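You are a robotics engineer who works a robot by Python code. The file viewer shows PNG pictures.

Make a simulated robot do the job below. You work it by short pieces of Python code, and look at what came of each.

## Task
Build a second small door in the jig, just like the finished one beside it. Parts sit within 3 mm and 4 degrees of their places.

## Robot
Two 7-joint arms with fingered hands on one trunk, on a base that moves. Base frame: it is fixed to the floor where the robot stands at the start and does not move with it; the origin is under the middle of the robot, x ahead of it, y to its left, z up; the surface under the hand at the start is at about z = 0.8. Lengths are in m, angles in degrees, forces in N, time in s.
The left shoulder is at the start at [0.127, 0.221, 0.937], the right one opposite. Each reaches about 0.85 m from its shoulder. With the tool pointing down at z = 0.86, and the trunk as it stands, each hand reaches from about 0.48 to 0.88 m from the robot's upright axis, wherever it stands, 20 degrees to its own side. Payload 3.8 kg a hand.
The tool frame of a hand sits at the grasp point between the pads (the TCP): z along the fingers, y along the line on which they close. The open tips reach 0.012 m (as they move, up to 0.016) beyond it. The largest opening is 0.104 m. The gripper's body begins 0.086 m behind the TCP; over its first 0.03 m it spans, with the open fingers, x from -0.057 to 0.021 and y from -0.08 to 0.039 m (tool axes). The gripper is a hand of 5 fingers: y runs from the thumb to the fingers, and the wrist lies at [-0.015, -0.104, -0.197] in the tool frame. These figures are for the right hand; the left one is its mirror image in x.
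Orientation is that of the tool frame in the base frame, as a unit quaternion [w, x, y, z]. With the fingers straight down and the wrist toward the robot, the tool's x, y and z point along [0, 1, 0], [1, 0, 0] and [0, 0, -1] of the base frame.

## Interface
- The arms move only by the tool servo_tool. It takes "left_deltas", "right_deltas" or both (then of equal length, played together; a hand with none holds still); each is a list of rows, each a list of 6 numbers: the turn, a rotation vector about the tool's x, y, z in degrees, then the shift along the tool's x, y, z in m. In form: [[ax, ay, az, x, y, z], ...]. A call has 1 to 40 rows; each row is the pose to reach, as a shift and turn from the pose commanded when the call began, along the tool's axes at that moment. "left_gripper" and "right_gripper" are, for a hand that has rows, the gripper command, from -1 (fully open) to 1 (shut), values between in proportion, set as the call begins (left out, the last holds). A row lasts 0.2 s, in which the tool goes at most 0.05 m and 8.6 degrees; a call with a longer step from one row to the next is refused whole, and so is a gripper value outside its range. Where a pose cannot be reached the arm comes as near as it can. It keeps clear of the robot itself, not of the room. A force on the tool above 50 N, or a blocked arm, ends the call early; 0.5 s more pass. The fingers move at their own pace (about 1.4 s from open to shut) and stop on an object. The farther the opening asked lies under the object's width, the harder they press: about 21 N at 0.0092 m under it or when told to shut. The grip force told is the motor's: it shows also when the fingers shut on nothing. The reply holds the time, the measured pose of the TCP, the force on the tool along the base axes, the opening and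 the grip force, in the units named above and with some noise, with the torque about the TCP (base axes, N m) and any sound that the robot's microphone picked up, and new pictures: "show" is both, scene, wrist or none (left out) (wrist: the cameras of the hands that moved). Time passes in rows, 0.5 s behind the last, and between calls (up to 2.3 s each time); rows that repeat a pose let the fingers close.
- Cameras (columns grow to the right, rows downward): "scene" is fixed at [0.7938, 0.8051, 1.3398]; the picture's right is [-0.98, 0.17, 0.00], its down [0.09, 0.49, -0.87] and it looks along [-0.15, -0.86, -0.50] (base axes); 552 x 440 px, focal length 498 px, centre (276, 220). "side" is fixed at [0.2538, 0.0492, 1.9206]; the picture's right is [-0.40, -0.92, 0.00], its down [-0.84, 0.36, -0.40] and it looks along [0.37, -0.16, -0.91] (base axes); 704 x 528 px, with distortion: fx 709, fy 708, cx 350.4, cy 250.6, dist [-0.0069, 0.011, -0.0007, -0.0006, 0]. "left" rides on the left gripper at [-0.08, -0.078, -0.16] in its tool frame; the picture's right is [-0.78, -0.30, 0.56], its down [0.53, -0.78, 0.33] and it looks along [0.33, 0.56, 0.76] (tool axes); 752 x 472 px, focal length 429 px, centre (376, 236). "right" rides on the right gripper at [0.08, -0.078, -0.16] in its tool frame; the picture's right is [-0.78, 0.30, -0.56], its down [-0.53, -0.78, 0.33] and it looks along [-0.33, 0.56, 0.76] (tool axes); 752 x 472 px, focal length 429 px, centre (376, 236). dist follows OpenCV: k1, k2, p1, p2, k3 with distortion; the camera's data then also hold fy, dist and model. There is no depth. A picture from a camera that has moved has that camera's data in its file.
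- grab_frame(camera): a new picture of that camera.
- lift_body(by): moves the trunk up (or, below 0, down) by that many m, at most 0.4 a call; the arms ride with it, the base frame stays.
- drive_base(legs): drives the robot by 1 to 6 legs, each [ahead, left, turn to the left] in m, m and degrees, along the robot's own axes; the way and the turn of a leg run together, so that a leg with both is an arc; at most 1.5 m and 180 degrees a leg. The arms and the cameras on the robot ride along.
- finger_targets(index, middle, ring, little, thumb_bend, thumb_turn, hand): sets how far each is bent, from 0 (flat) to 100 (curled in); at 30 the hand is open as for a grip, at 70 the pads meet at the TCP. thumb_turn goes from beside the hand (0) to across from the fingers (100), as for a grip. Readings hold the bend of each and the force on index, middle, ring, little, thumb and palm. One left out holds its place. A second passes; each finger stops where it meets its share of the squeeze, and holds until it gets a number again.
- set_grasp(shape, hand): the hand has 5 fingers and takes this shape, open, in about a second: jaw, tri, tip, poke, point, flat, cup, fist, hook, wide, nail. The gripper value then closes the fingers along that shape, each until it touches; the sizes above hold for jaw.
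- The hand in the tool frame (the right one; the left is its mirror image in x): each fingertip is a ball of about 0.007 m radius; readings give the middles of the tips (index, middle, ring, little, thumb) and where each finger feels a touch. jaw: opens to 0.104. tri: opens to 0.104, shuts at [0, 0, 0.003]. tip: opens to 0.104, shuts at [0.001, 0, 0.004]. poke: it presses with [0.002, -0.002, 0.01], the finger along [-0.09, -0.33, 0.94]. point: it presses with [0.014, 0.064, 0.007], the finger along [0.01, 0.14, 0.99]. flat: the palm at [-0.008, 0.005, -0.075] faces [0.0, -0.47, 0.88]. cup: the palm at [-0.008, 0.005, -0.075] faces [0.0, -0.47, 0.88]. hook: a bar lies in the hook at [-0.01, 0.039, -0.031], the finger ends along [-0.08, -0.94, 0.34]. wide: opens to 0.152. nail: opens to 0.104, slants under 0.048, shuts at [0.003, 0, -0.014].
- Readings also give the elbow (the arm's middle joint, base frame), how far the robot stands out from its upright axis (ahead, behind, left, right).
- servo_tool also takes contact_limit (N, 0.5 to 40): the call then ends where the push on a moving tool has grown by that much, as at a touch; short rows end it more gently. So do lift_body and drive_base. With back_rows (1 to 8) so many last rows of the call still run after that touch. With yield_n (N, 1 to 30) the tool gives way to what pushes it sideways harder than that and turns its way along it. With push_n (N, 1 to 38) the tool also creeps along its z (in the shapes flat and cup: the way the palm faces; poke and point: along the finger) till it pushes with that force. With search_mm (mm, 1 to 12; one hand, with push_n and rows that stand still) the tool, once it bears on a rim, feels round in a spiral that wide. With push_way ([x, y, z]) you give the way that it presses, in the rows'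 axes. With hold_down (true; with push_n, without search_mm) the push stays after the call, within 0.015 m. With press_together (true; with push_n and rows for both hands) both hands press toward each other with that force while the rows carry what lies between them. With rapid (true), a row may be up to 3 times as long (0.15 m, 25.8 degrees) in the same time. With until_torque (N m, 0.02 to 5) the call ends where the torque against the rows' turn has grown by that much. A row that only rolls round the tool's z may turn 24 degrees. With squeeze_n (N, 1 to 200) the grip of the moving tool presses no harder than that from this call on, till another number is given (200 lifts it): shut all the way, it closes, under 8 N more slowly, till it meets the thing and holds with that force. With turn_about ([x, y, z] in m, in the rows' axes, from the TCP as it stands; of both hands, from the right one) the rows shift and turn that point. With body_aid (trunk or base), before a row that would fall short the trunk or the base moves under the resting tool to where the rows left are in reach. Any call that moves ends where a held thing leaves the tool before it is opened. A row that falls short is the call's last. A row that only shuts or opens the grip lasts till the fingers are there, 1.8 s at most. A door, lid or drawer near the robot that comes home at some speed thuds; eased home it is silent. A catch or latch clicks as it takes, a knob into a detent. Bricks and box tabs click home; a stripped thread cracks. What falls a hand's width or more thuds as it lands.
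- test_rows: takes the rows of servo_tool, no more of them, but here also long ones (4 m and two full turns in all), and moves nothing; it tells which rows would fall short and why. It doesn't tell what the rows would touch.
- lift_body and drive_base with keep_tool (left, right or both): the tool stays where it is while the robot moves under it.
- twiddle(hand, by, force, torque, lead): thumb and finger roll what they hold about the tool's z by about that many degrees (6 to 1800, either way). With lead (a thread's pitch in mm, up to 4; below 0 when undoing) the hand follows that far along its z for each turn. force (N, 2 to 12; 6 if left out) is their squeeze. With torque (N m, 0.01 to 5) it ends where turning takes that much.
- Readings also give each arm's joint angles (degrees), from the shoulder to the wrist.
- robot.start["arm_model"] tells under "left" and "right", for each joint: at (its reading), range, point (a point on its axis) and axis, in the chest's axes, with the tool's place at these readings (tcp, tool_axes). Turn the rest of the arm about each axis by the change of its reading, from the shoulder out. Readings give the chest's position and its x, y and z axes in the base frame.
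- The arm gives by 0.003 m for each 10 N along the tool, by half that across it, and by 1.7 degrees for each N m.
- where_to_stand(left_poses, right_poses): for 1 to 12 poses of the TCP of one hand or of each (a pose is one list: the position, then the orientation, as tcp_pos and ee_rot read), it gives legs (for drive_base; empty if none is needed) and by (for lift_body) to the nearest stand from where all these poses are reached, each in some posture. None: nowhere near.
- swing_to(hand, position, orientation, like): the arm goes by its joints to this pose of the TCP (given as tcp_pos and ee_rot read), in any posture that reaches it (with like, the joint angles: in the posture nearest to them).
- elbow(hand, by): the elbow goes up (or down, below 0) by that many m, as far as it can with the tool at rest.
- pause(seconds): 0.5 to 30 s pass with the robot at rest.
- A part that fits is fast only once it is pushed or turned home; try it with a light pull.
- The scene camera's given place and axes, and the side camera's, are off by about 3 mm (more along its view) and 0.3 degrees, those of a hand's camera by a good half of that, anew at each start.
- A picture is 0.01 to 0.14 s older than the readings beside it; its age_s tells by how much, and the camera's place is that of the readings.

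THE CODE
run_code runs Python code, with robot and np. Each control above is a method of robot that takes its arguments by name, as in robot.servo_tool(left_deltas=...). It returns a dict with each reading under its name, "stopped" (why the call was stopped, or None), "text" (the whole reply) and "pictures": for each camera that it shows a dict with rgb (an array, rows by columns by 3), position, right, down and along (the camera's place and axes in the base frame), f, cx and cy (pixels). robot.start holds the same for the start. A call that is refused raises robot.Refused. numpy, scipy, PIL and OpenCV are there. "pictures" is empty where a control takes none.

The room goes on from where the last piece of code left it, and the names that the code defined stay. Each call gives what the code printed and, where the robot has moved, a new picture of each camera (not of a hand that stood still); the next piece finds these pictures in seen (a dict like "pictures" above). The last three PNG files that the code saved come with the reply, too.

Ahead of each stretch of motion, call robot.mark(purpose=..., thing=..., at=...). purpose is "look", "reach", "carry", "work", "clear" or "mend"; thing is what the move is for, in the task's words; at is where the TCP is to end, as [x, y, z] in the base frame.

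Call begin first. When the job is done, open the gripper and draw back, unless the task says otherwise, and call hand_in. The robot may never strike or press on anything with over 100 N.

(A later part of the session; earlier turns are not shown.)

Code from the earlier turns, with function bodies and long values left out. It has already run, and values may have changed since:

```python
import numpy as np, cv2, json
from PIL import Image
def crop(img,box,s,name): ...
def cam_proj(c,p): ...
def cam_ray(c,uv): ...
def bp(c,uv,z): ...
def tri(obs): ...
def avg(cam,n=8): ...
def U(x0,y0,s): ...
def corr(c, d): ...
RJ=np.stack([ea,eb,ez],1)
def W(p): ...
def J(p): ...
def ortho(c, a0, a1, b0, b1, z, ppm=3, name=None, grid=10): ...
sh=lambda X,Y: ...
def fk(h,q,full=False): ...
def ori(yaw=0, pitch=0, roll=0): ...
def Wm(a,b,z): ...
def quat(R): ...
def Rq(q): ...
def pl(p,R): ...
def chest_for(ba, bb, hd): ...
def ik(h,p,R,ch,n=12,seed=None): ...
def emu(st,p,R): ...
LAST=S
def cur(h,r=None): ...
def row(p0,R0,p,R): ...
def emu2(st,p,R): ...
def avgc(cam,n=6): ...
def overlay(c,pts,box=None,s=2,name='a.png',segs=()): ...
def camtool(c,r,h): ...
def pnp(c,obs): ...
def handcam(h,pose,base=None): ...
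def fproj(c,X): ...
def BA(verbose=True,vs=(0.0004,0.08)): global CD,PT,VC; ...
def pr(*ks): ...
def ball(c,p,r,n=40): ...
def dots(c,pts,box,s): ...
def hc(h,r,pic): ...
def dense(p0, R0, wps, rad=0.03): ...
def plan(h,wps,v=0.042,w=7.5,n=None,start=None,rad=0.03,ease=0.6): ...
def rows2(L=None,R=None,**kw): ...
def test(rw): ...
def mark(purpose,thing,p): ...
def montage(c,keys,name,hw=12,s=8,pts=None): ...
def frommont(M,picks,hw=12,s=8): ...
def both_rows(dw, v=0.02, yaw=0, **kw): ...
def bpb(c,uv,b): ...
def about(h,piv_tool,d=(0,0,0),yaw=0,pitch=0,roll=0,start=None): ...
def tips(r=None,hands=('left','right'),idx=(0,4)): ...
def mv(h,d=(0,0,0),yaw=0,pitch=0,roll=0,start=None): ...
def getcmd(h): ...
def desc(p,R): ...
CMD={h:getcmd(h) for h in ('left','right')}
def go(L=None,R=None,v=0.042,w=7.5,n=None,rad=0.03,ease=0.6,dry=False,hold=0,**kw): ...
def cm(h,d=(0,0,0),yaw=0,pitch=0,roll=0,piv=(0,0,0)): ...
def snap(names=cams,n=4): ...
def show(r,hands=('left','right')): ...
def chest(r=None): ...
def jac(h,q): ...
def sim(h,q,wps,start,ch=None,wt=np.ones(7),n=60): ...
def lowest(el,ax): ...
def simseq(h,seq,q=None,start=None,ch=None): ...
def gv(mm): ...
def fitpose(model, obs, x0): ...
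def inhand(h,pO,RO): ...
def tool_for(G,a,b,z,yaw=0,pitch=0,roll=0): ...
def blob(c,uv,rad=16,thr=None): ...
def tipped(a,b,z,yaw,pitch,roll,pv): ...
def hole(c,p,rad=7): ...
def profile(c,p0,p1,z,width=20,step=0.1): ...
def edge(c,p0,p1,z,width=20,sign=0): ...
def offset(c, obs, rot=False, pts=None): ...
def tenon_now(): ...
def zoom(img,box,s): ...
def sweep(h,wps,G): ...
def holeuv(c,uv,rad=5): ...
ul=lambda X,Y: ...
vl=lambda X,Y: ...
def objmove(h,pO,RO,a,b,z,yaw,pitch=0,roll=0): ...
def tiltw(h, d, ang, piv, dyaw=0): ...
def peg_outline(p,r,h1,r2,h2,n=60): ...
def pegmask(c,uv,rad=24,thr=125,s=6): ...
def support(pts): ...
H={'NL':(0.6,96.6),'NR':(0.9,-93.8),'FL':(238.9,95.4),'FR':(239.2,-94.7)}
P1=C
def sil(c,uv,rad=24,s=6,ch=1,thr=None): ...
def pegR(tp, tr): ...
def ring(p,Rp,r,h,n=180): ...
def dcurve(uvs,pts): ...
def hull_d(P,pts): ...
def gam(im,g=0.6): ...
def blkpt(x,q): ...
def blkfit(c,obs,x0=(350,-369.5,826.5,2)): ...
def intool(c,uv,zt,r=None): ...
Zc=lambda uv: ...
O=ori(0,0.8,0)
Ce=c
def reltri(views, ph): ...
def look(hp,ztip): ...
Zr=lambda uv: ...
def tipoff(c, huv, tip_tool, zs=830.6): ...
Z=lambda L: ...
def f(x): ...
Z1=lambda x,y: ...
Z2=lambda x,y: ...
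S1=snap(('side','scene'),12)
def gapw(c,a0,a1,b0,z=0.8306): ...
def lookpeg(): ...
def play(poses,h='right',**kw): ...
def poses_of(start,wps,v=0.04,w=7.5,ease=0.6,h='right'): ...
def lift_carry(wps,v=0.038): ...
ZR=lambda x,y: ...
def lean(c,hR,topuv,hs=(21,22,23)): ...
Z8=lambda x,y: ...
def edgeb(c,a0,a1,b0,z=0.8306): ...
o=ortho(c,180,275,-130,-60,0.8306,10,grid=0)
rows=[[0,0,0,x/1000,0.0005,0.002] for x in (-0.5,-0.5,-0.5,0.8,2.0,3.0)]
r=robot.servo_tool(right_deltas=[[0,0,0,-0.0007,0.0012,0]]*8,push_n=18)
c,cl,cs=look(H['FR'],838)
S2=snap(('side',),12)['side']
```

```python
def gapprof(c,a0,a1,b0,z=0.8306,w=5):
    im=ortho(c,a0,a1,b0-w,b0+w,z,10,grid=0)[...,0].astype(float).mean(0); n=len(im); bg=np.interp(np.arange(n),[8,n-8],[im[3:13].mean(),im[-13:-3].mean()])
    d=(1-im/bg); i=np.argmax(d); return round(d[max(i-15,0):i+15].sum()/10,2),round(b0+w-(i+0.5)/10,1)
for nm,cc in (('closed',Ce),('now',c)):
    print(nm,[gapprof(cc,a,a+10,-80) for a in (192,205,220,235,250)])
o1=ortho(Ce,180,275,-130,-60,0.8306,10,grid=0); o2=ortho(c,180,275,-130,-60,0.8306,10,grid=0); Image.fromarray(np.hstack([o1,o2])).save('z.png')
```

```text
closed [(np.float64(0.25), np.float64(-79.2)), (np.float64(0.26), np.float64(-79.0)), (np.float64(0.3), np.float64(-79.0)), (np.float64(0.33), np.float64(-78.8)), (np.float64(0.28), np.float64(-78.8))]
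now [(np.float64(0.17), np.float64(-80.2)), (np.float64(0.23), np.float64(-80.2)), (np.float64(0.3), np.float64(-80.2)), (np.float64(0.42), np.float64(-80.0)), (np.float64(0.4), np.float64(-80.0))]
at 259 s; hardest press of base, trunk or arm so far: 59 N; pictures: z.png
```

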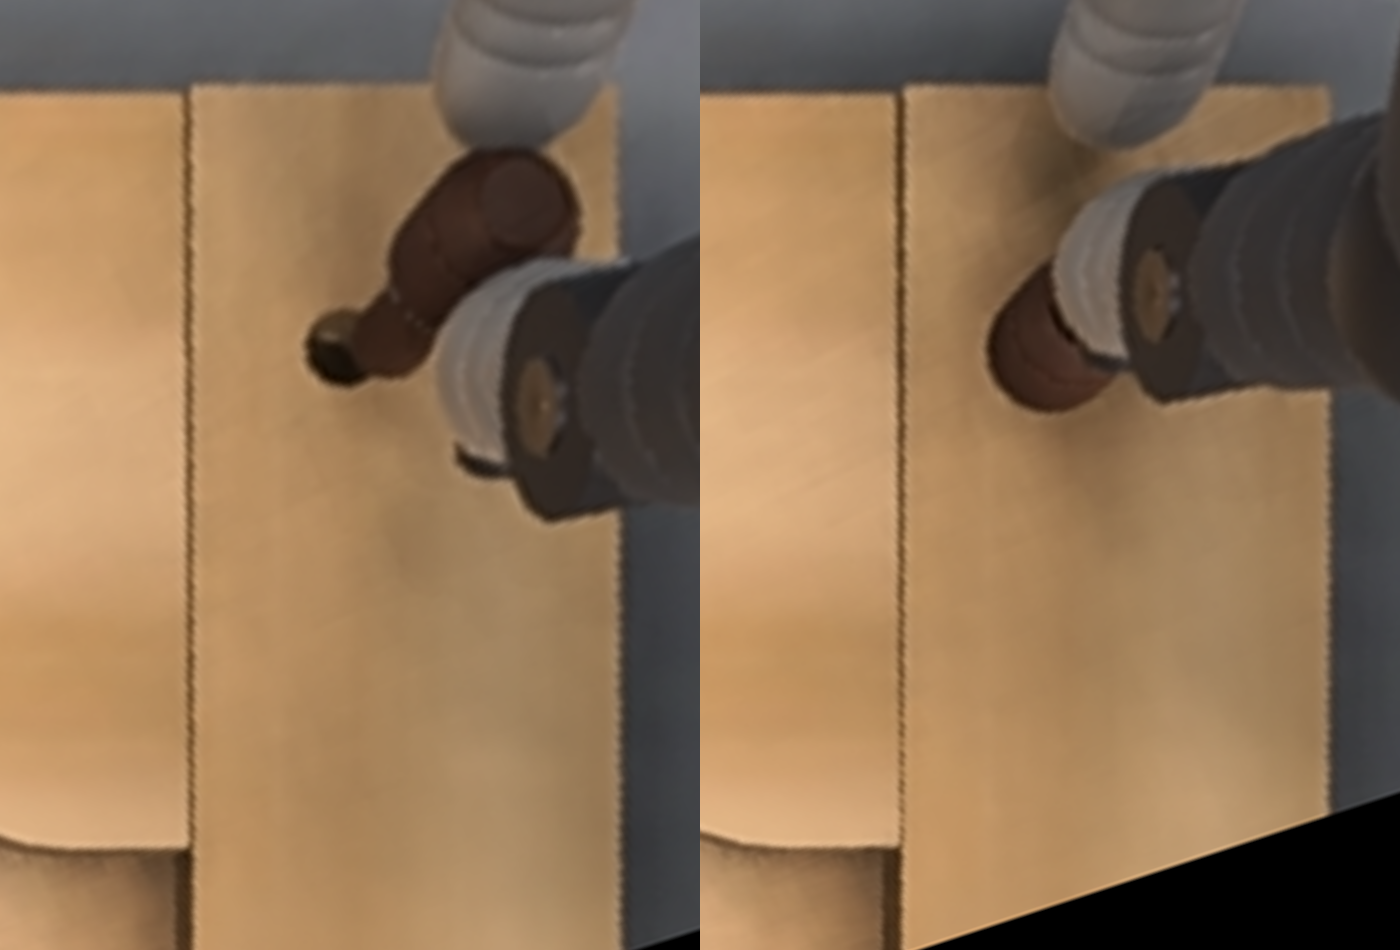

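```python
p0=J(CMD['right'][0])*1000
mark('mend','right stile',Wm(244,-129,827.5))
ps=[(Wm(p0[0],p0[1],857),O),(Wm(249,-106,862),O),(Wm(246,-127,857),O),(Wm(244,-137,843),O),(Wm(244,-137.5,831),O),(Wm(244,-135,827.5),O),(Wm(244,-132,827.5),O),(Wm(244,-130,827.5),O),(Wm(244,-128.8,827.5),O)]
r=play(ps)
tips(hands=('right',))
def frame():
    S=snap(('side',),12)['side']
    print('gaps FL',gapw(S,195,258,81.5),'NL',gapw(S,-20,20,81),'NR',gapw(S,-20,20,-79.6),'| left edge',[float(edgeb(S,a,a+30,123)) for a in(-20,100,225)],'right edge',[float(edgeb(S,a,a+30,-121.5)) for a in(-20,60,110)]); return S
S2=frame()
```

```text
t 261.8 stopped None
  right [ 244.7 -129.3  826.5] yaw -0.2 pitch 0.9 roll -0.0 F [ 0.1  0.4 -0.1] M [0.02 0.01 0.02] open 0.0049 ff [0.2, 0.0, 0.1, 0.1, 0.1, 0.0] q [124.  25. -87.  88.  64. -80.  65.]
   ["right joints allow a turn about the tool's z of: [90.0, -110.0]", 'hardest press of base, trunk or arm so far: 59 N', 'stops so far: 1']
   elbows [[-305.0, 413.0, 940.0], [-35.0, -418.0, 980.0]]
    right 0 tip [ 253.6 -128.3  822.3] touch None bend 67.0
    right 4 tip [ 235.1 -129.2  823.9] touch None bend 67.0
gaps FL 0.69 NL 0.15 NR 0.19 | left edge [123.91, 124.21, 124.57] right edge [-121.31, -121.4, -121.62]
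at 262 s; hardest press of base, trunk or arm so far: 59 N; pictures: scene, right, side
```

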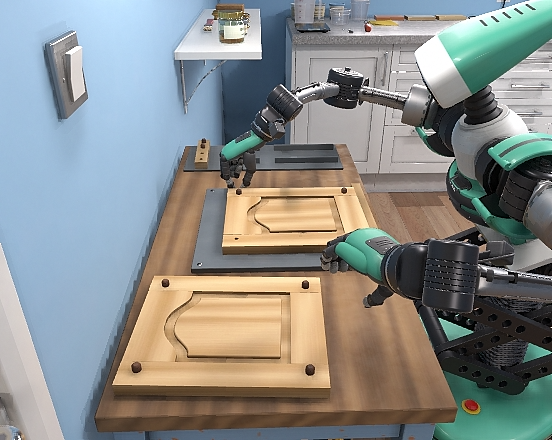

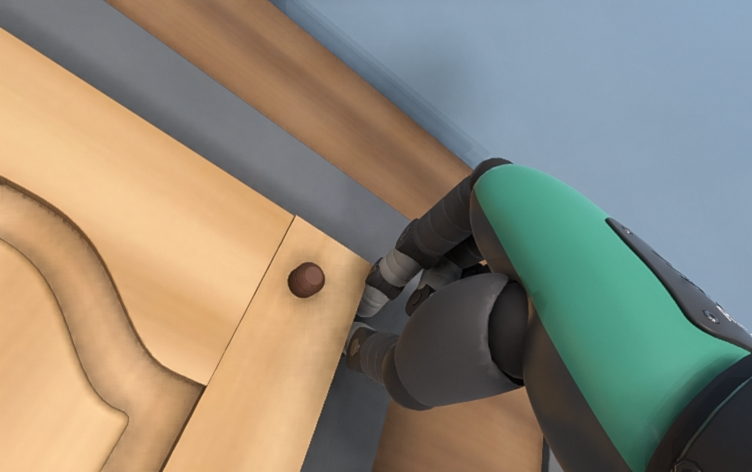

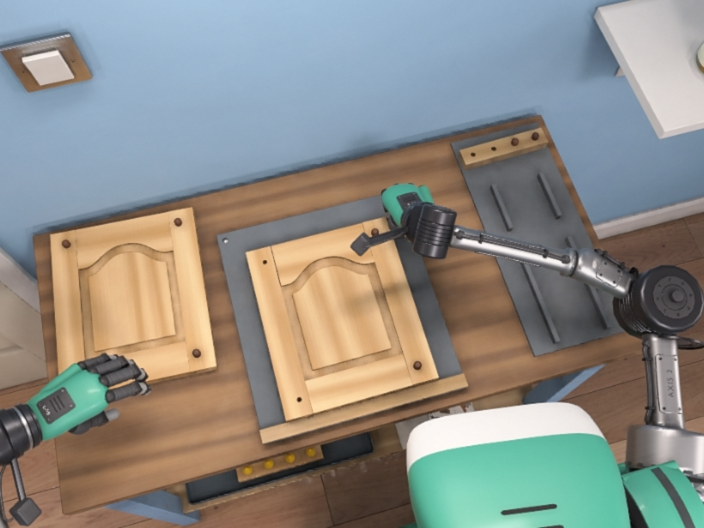

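```python
r=play([(Wm(244,-128.0,827.5),O),(Wm(244,-127.5,827.5),O)])
tips(hands=('right',)); S2=frame()
```

```text
t 262.4 stopped None
  right [ 244.5 -127.6  827.8] yaw -0.2 pitch 0.6 roll -0.2 F [-1.3 -1.4 -0.9] M [ 0.03 -0.03  0.02] open 0.0053 ff [0.2, 0.0, 0.1, 0.1, 0.3, 0.0] q [124.  25. -87.  88.  64. -80.  65.]
   ["right joints allow a turn about the tool's z of: [90.0, -110.0]", 'hardest press of base, trunk or arm so far: 59 N', 'stops so far: 1']
   elbows [[-305.0, 413.0, 940.0], [-35.0, -422.0, 976.0]]
    right 0 tip [ 254.6 -127.1  823.2] touch [ 258.5 -119.8  830.6] bend 67.0
    right 4 tip [ 234.9 -127.5  825.2] touch [ 232.7 -119.5  830.1] bend 67.0
gaps FL 0.32 NL 0.15 NR 0.22 | left edge [123.91, 124.21, 124.52] right edge [-121.39, -121.31, -121.22]
at 262 s; hardest press of base, trunk or arm so far: 59 N; pictures: scene, side
```

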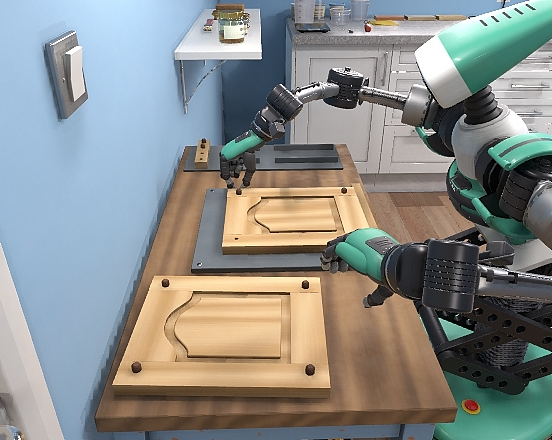

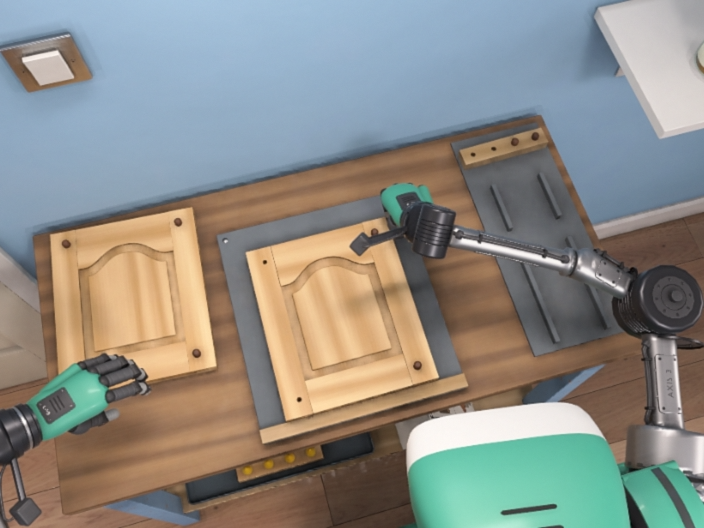

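```python
O3=ori(-5,0.8,0)
PIN=np.array([1.0,-0.9,0])
def over(peg,Or,z): 
    t=np.array([peg[0],peg[1],0])-RJ.T@Or@PIN; return Wm(t[0],t[1],z)
Rw=[(Wm(244,-137,829),O,0.005),(Wm(255,-170,866),O,0.02),(Wm(332,-350,880),O3,0.04),(over((349.3,-389.7),O3,857),O3)]
simseq('right',[('peg3',Rw)])
mark('reach','third peg',Rw[-1][0])
r=go(R=Rw,v=0.04,right_gripper=gv(18))
tips(hands=('right',))
def lookpeg():
    c=hc('right',LAST,avgc('right',10))
    crop(gam(c['rgb'],0.75),(140,160,400,380),4,'z.png'); crop(gam(c['rgb'],0.75),(300,290,390,360),10,'z2.png'); return c
c=lookpeg(); S2=frame()
```

```text
peg3     [123.  39. -83.  60.  73. -70.  27.] elbow [ -65. -484.  974.] lowest 908 at a=-65 b=-484 margin 34 err 0.0
t 264.9 stopped None
  right [ 351.1 -388.8  856.2] yaw -5.1 pitch 0.7 roll 0.2 F [ 0.3 -0.4  0.6] M [0.01 0.01 0.  ] open 0.0192 ff [0.0, 0.0, 0.0, 0.0, 0.0, 0.0] q [122.  38. -82.  59.  73. -70.  27.]
   ["right joints allow a turn about the tool's z of: [60.0, -40.0]", 'hardest press of base, trunk or arm so far: 59 N', 'stops so far: 1']
   elbows [[-305.0, 414.0, 944.0], [-64.0, -481.0, 971.0]]
    right 0 tip [ 367.6 -390.5  852.2] touch None bend 62.0
    right 4 tip [ 335.1 -387.5  852.7] touch None bend 62.0
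gaps FL 0.32 NL 0.15 NR 0.21 | left edge [123.91, 124.21, 124.57] right edge [-121.39, -121.3, -121.21]
at 265 s; hardest press of base, trunk or arm so far: 59 N; pictures: scene, right, side, z.png, z2.png
```

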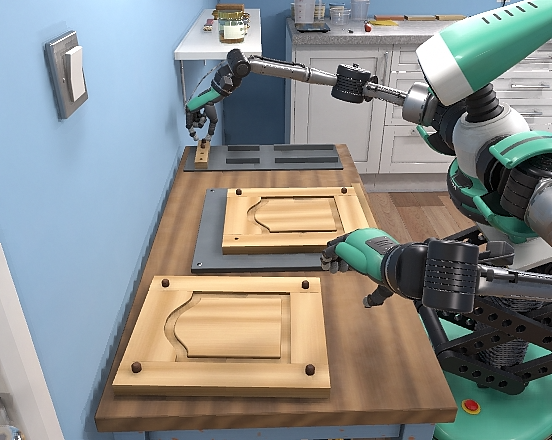

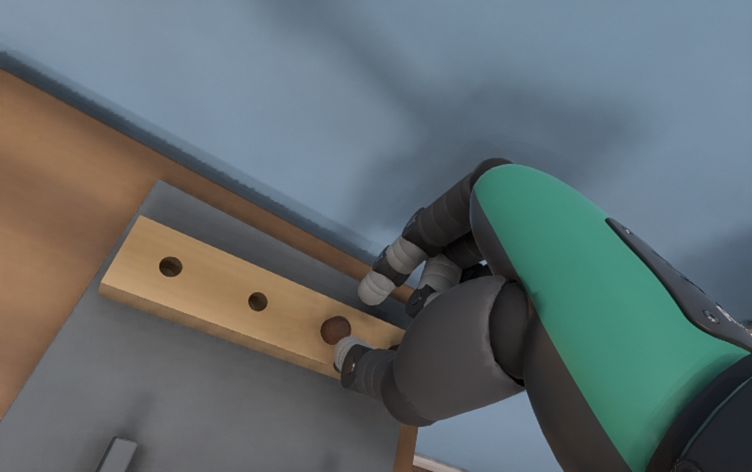

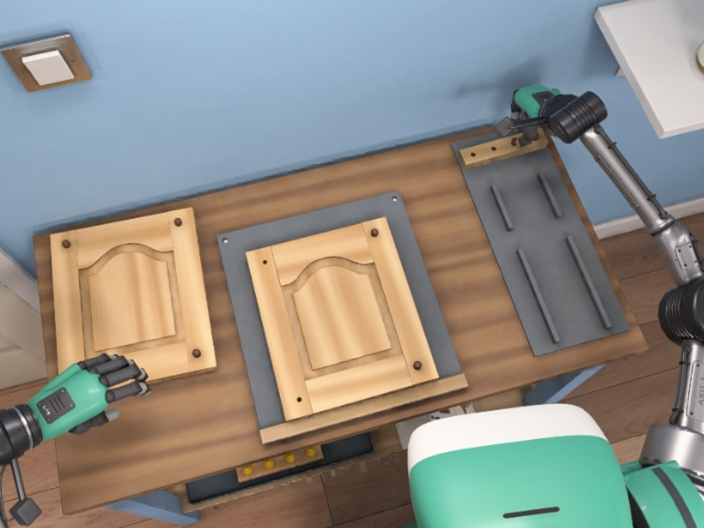

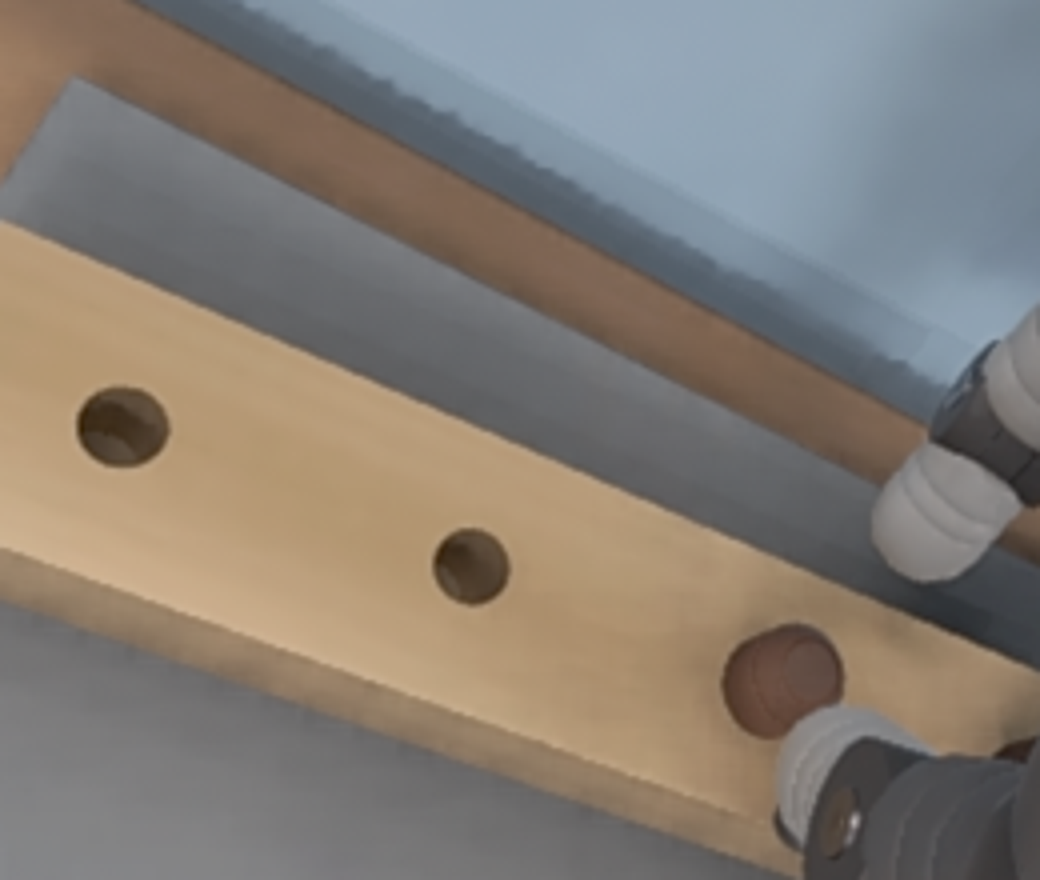

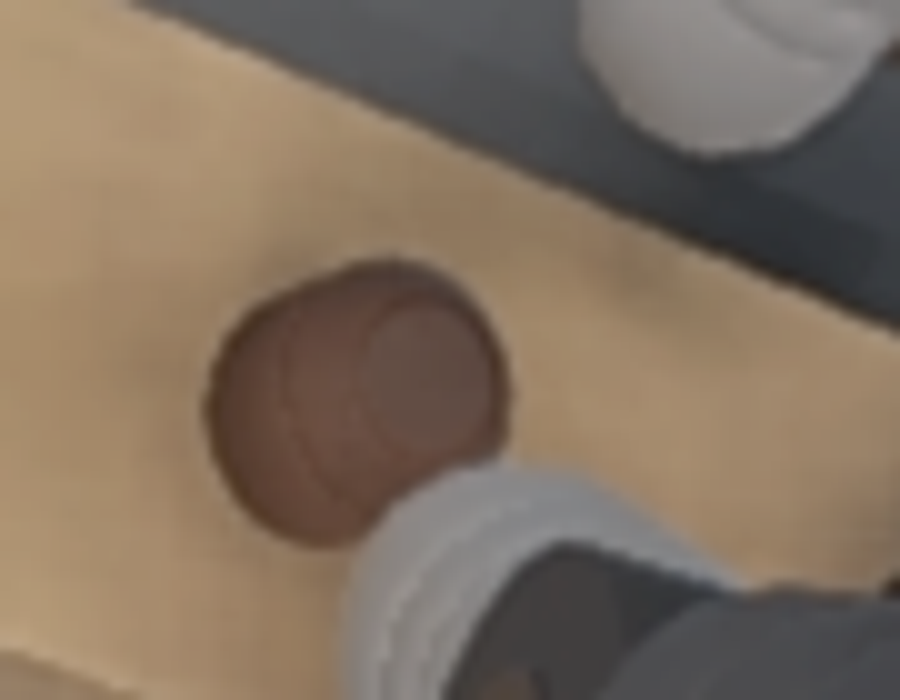

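```python
Z4=lambda x,y:(140+x/4,160+y/4); Z10=lambda x,y:(300+x/10,290+y/10)
xb=blkfit(c,{'h1':Z4(123,427),'h2':Z4(471,566),'t3':Z10(430,376)})
zt=0.5*(xb[2]+827.2)+10.8
p,R=cur('right'); pt=J(bp(c,Z10(430,376),zt/1000))*1000; print('peg top',np.round(pt,1),'tool',np.round(R.T@(Wm(*pt)-p)*1000,1))
r=go(R=[(over(pt,O3,839.0),O3)],n=4)
tips(hands=('right',)); c=lookpeg()
```

```text
block [ 348.03 -367.97  827.86    2.04] res [-0.1 -0.1  0.2  0.2 -0.1 -0.1] pegs [[345.9, -308.0, 827.9], [347.3, -348.0, 827.9], [348.7, -388.0, 827.9], [350.2, -427.9, 827.9]]
peg top [ 348.8 -388.2  838.3] tool [ 0.3 -2.5 17.8]
t 266.0 stopped None
  right [ 349.4 -388.3  839.5] yaw -5.1 pitch 0.6 roll 0.1 F [ 0.1 -0.6 -0.6] M [0.04 0.03 0.03] open 0.0192 ff [0.0, 0.0, 0.0, 0.1, 0.1, 0.0] q [120.  39. -82.  62.  72. -68.  28.]
   ["right joints allow a turn about the tool's z of: [70.0, -50.0]", 'hardest press of base, trunk or arm so far: 59 N', 'stops so far: 1']
   elbows [[-305.0, 414.0, 944.0], [-68.0, -487.0, 970.0]]
    right 0 tip [ 365.9 -390.   835.5] touch None bend 62.0
    right 4 tip [ 333.4 -387.1  836. ] touch None bend 62.0
at 266 s; hardest press of base, trunk or arm so far: 59 N; pictures: scene, right, side, z.png, z2.png
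```

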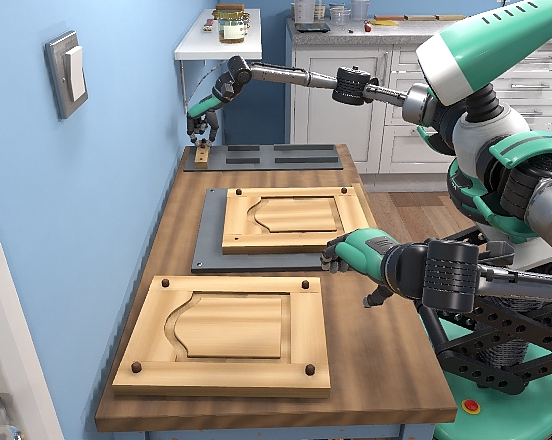

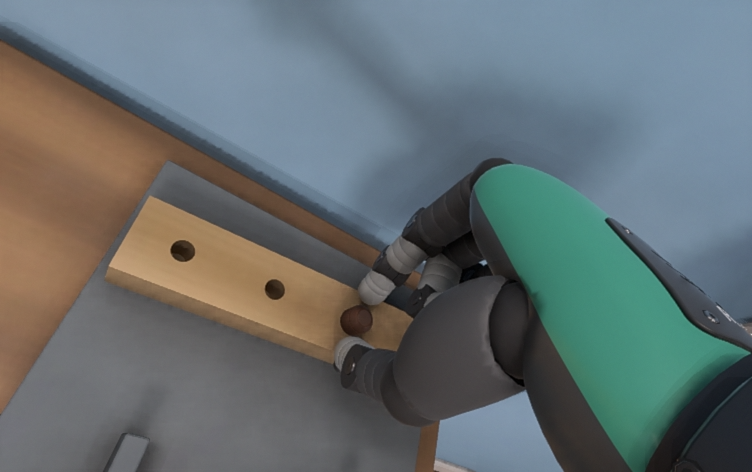

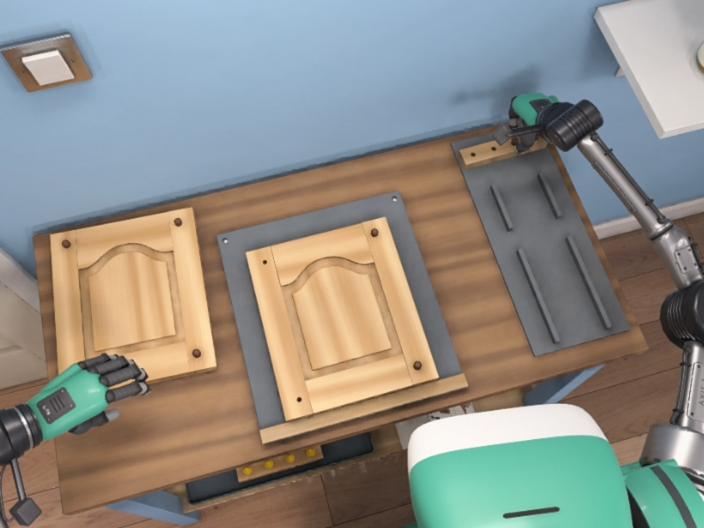

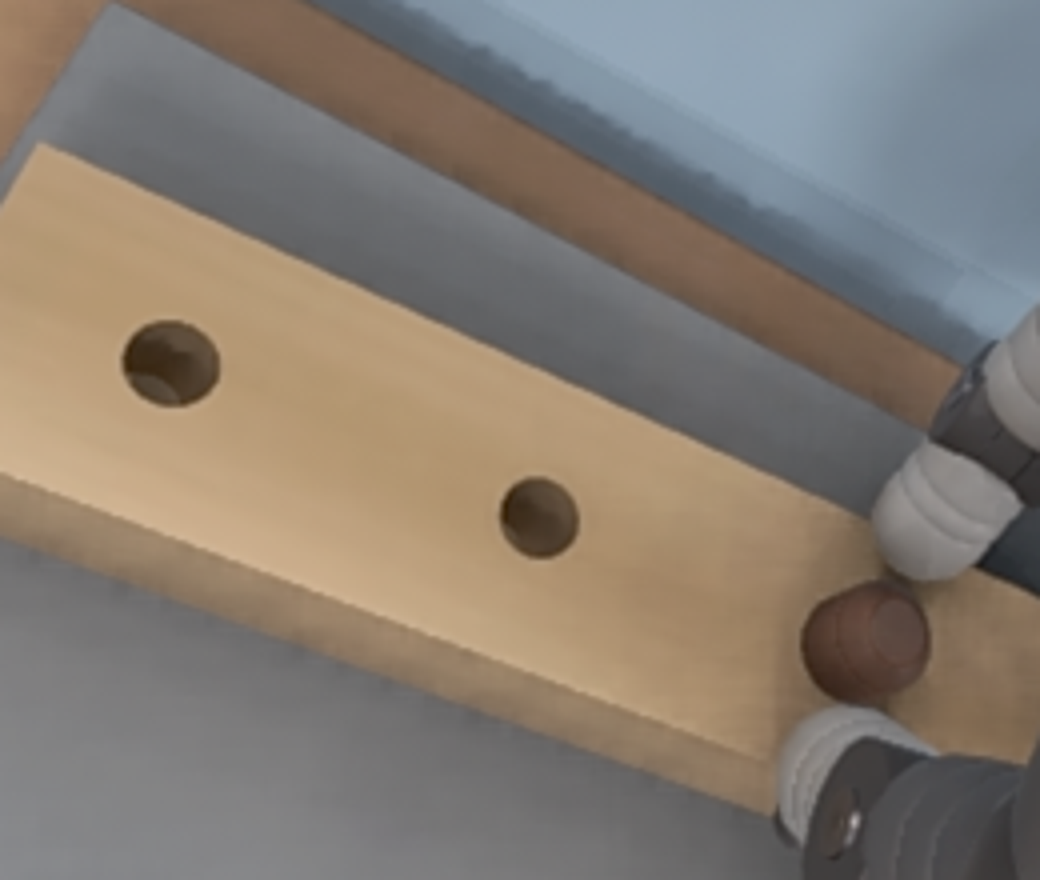

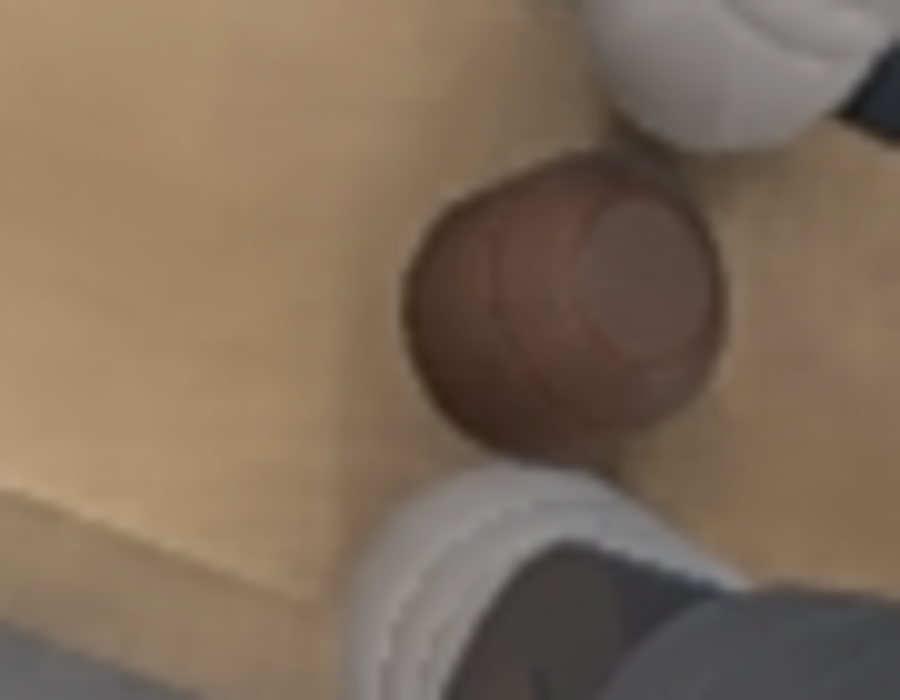

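```python
xb=blkfit(c,{'FL':Z4(40,140),'h1':Z4(171,363),'h2':Z4(539,517),'t3':Z10(647,275)})
p,R=cur('right'); pt=bp(c,Z10(647,275),(xb[2]+10.8)/1000); tl=R.T@(pt-p)*1000; print('peg top',np.round(J(pt)*1000,1),'tool',np.round(tl,1))
dx=float(np.clip(tl[0]-0.8,-1.5,1.5)); print(dx)
assert -0.3<tl[2]<2.2
r=robot.servo_tool(right_deltas=[[0,0,0,dx/1000,0,0]]*5,right_gripper=gv(10.5),squeeze_n=1.5,push_n=4.5); show(r,['right'])
tips(hands=('right',)); print(r['right_fingertips'][0],r['right_fingertips'][4])
CMD['right']=getcmd('right'); print(desc(*CMD['right']))
c=lookpeg()
```

```text
block [ 347.98 -368.12  828.68    2.08] res [-0.2 -0.1  0.2 -0.   0.1  0.2 -0.2 -0.1] pegs [[345.8, -308.2, 828.7], [347.3, -348.1, 828.7], [348.7, -388.1, 828.7], [350.2, -428.1, 828.7]]
peg top [ 348.7 -388.2  839.5] tool [ 0.  -0.7  0. ]
-0.7875797814735852
t 268.4 stopped None
  right [ 349.3 -389.   838.3] yaw -4.9 pitch 0.9 roll 0.2 F [ 1.  -1.3  4.5] M [-0.02 -0.07  0.03] open 0.0088 ff [4.6, 0.0, 0.0, 0.0, 0.7, 0.0] q [120.  40. -82.  62.  71. -68.  28.]
   ["right joints allow a turn about the tool's z of: [70.0, -50.0]", 'hardest press of base, trunk or arm so far: 59 N', 'stops so far: 1']
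   elbows [[-305.0, 414.0, 944.0], [-67.0, -486.0, 966.0]]
    right 0 tip [ 361.  -389.2  834.9] touch [ 361.8 -386.7  827.9] bend 65.0
    right 4 tip [ 334.6 -387.2  834.7] touch [ 342.9 -387.5  834.2] bend 66.0
[0.0008, 0.0116, 0.0036] [0.0005, -0.0149, 0.0034]
[ 350.1 -389.4  835.1] yaw -5.00 pitch 0.80 roll -0.00
at 268 s; hardest press of base, trunk or arm so far: 59 N; pictures: scene, right, side, z.png, z2.png
```

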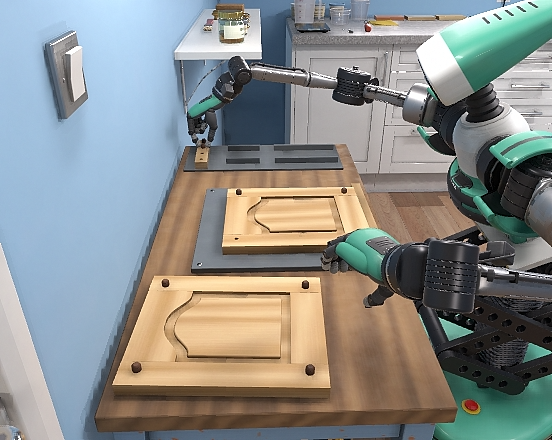

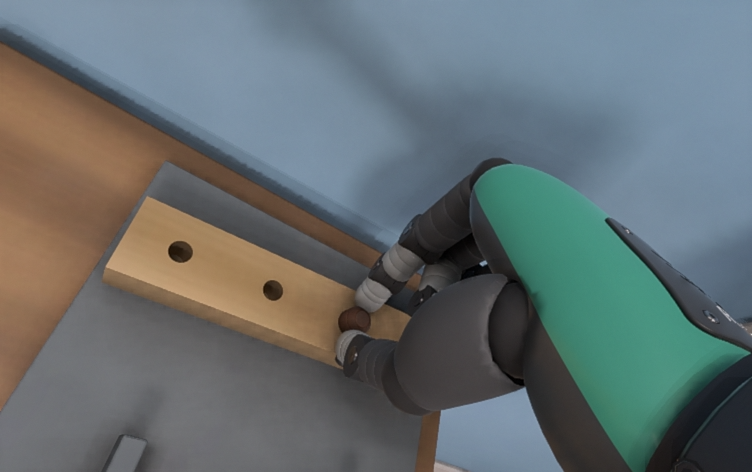

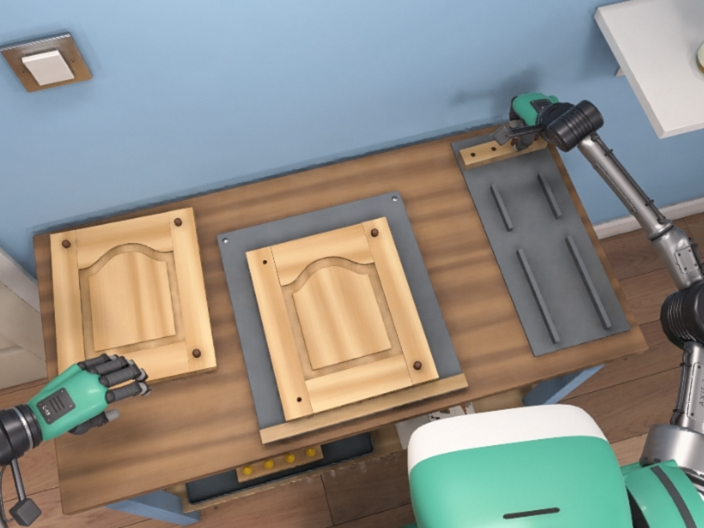

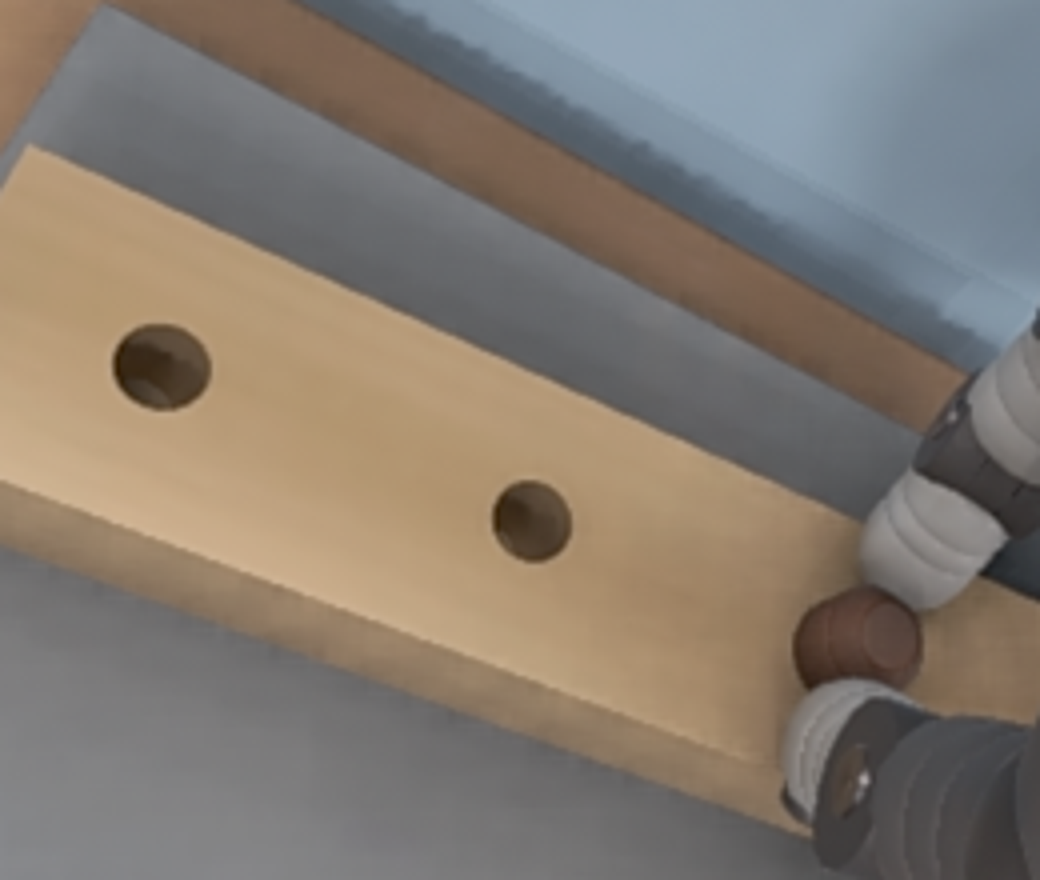

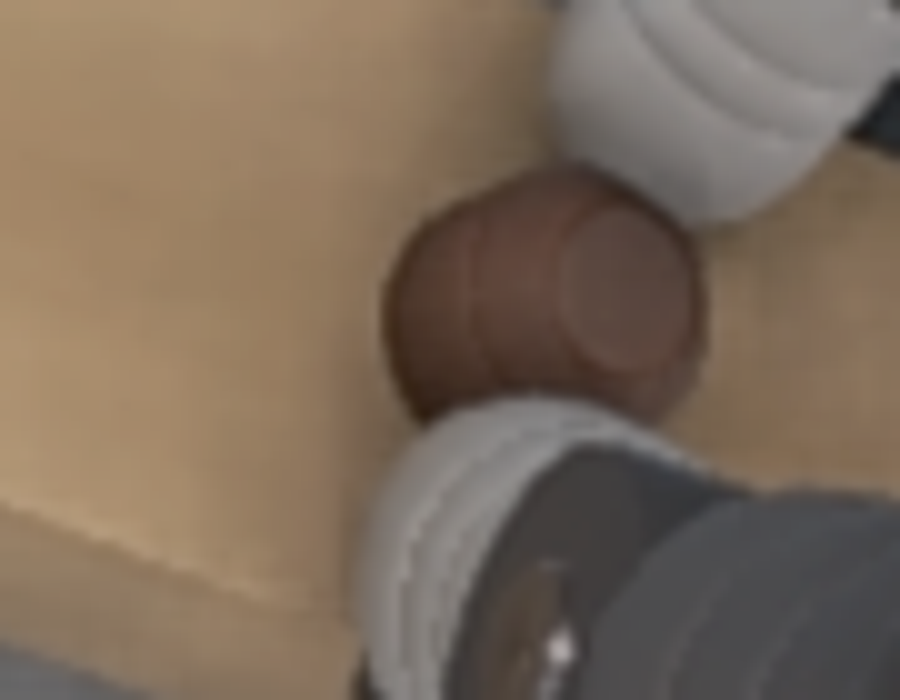

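```python
for yw in (10,25,40):
    Oy=ori(yw,0.8,0); print(yw,end=' ')
    ps=lift_carry([(Wm(246,62,877),Oy,0.03),(Wm(239,96.3,865),Oy)],v=0.04)
    simseq('right',[('FL',[(ps[3][0],ps[3][1]),(Wm(246,62,877),Oy,0.03),(Wm(239,96.3,865),Oy)]),('down',[(Wm(248,98,840),Oy)])])
    print(len(ps),test({'right_deltas':[row(*CMD['right'],p,R) for p,R in ps]}))
```

```text
10 FL       [127. -19. -84.  41.  67. -76.  52.] elbow [ -48. -203. 1000.] lowest 904 at a=-67 b=-486 margin 4 err 0.0
down     [125. -20. -86.  39.  66. -73.  51.] elbow [ -48. -198.  987.] lowest 924 at a=-48 b=-198 margin 3 err 0.0
every row is in reach [20]
20 None
25 FL       [125. -14. -82.  46.  72. -70.  37.] elbow [ -37. -227.  995.] lowest 904 at a=-67 b=-486 margin 9 err 0.0
down     [123. -15. -83.  44.  71. -68.  36.] elbow [ -37. -222.  983.] lowest 920 at a=-37 b=-222 margin 8 err 0.0
every row is in reach [20]
20 None
40 FL       [124. -12. -79.  45.  79. -66.  18.] elbow [ -33. -236.  989.] lowest 904 at a=-67 b=-486 margin 11 err 0.0
down     [121. -13. -80.  42.  78. -64.  17.] elbow [ -33. -231.  977.] lowest 913 at a=-33 b=-231 margin 10 err 0.0
every row is in reach [20]
20 None
at 268 s; hardest press of base, trunk or arm so far: 59 N; pictures: scene, side
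```

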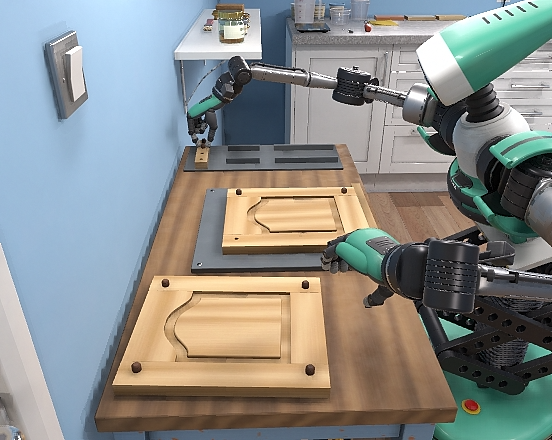

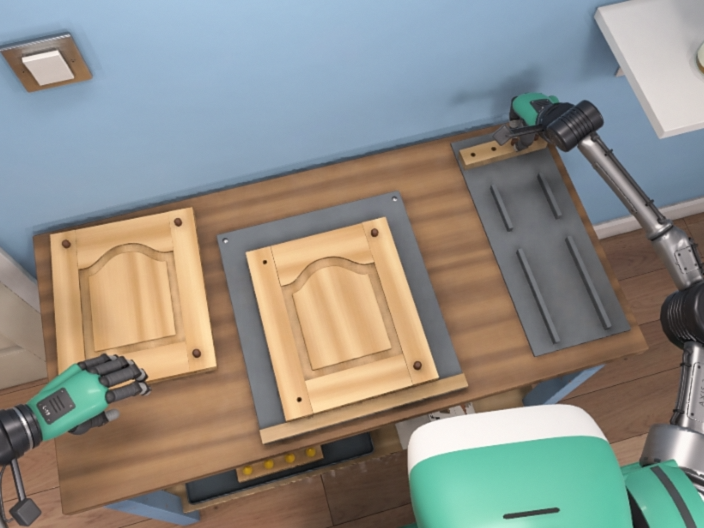

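```python
O4=ori(30,0.8,0)
ps=lift_carry([(Wm(246,62,877),O4,0.03),(Wm(239.3,96.3,865),O4)],v=0.04)
mark('carry','third peg',Wm(239,96.5,850))
r=play(ps,right_gripper=1,squeeze_n=1.5)
tips(hands=('right',))
c,cl,cs=look((238.5,96.5),838)
```

```text
t 273.0 stopped None
  right [239.1  96.5 864.5] yaw 29.9 pitch 1.1 roll 0.0 F [1.  0.2 0.5] M [-0.06 -0.03  0.02] open 0.0093 ff [1.9, 0.0, 0.0, 0.1, 1.8, 0.1] q [127. -12. -83.  47.  76. -68.  32.]
   ["right joints allow a turn about the tool's z of: [30.0, -40.0]", 'hardest press of base, trunk or arm so far: 59 N', 'stops so far: 1']
   elbows [[-304.0, 412.0, 944.0], [-34.0, -236.0, 994.0]]
    right 0 tip [249.  102.7 860. ] touch [242.8  99.8 861.2] bend 66.0
    right 4 tip [226.   89.5 860.8] touch [232.5  93.6 859.6] bend 66.0
left origin [319 171]
scene origin [220 219]
at 273 s; hardest press of base, trunk or arm so far: 59 N; pictures: scene, right, side, z.png, z2.png, z3.png
```

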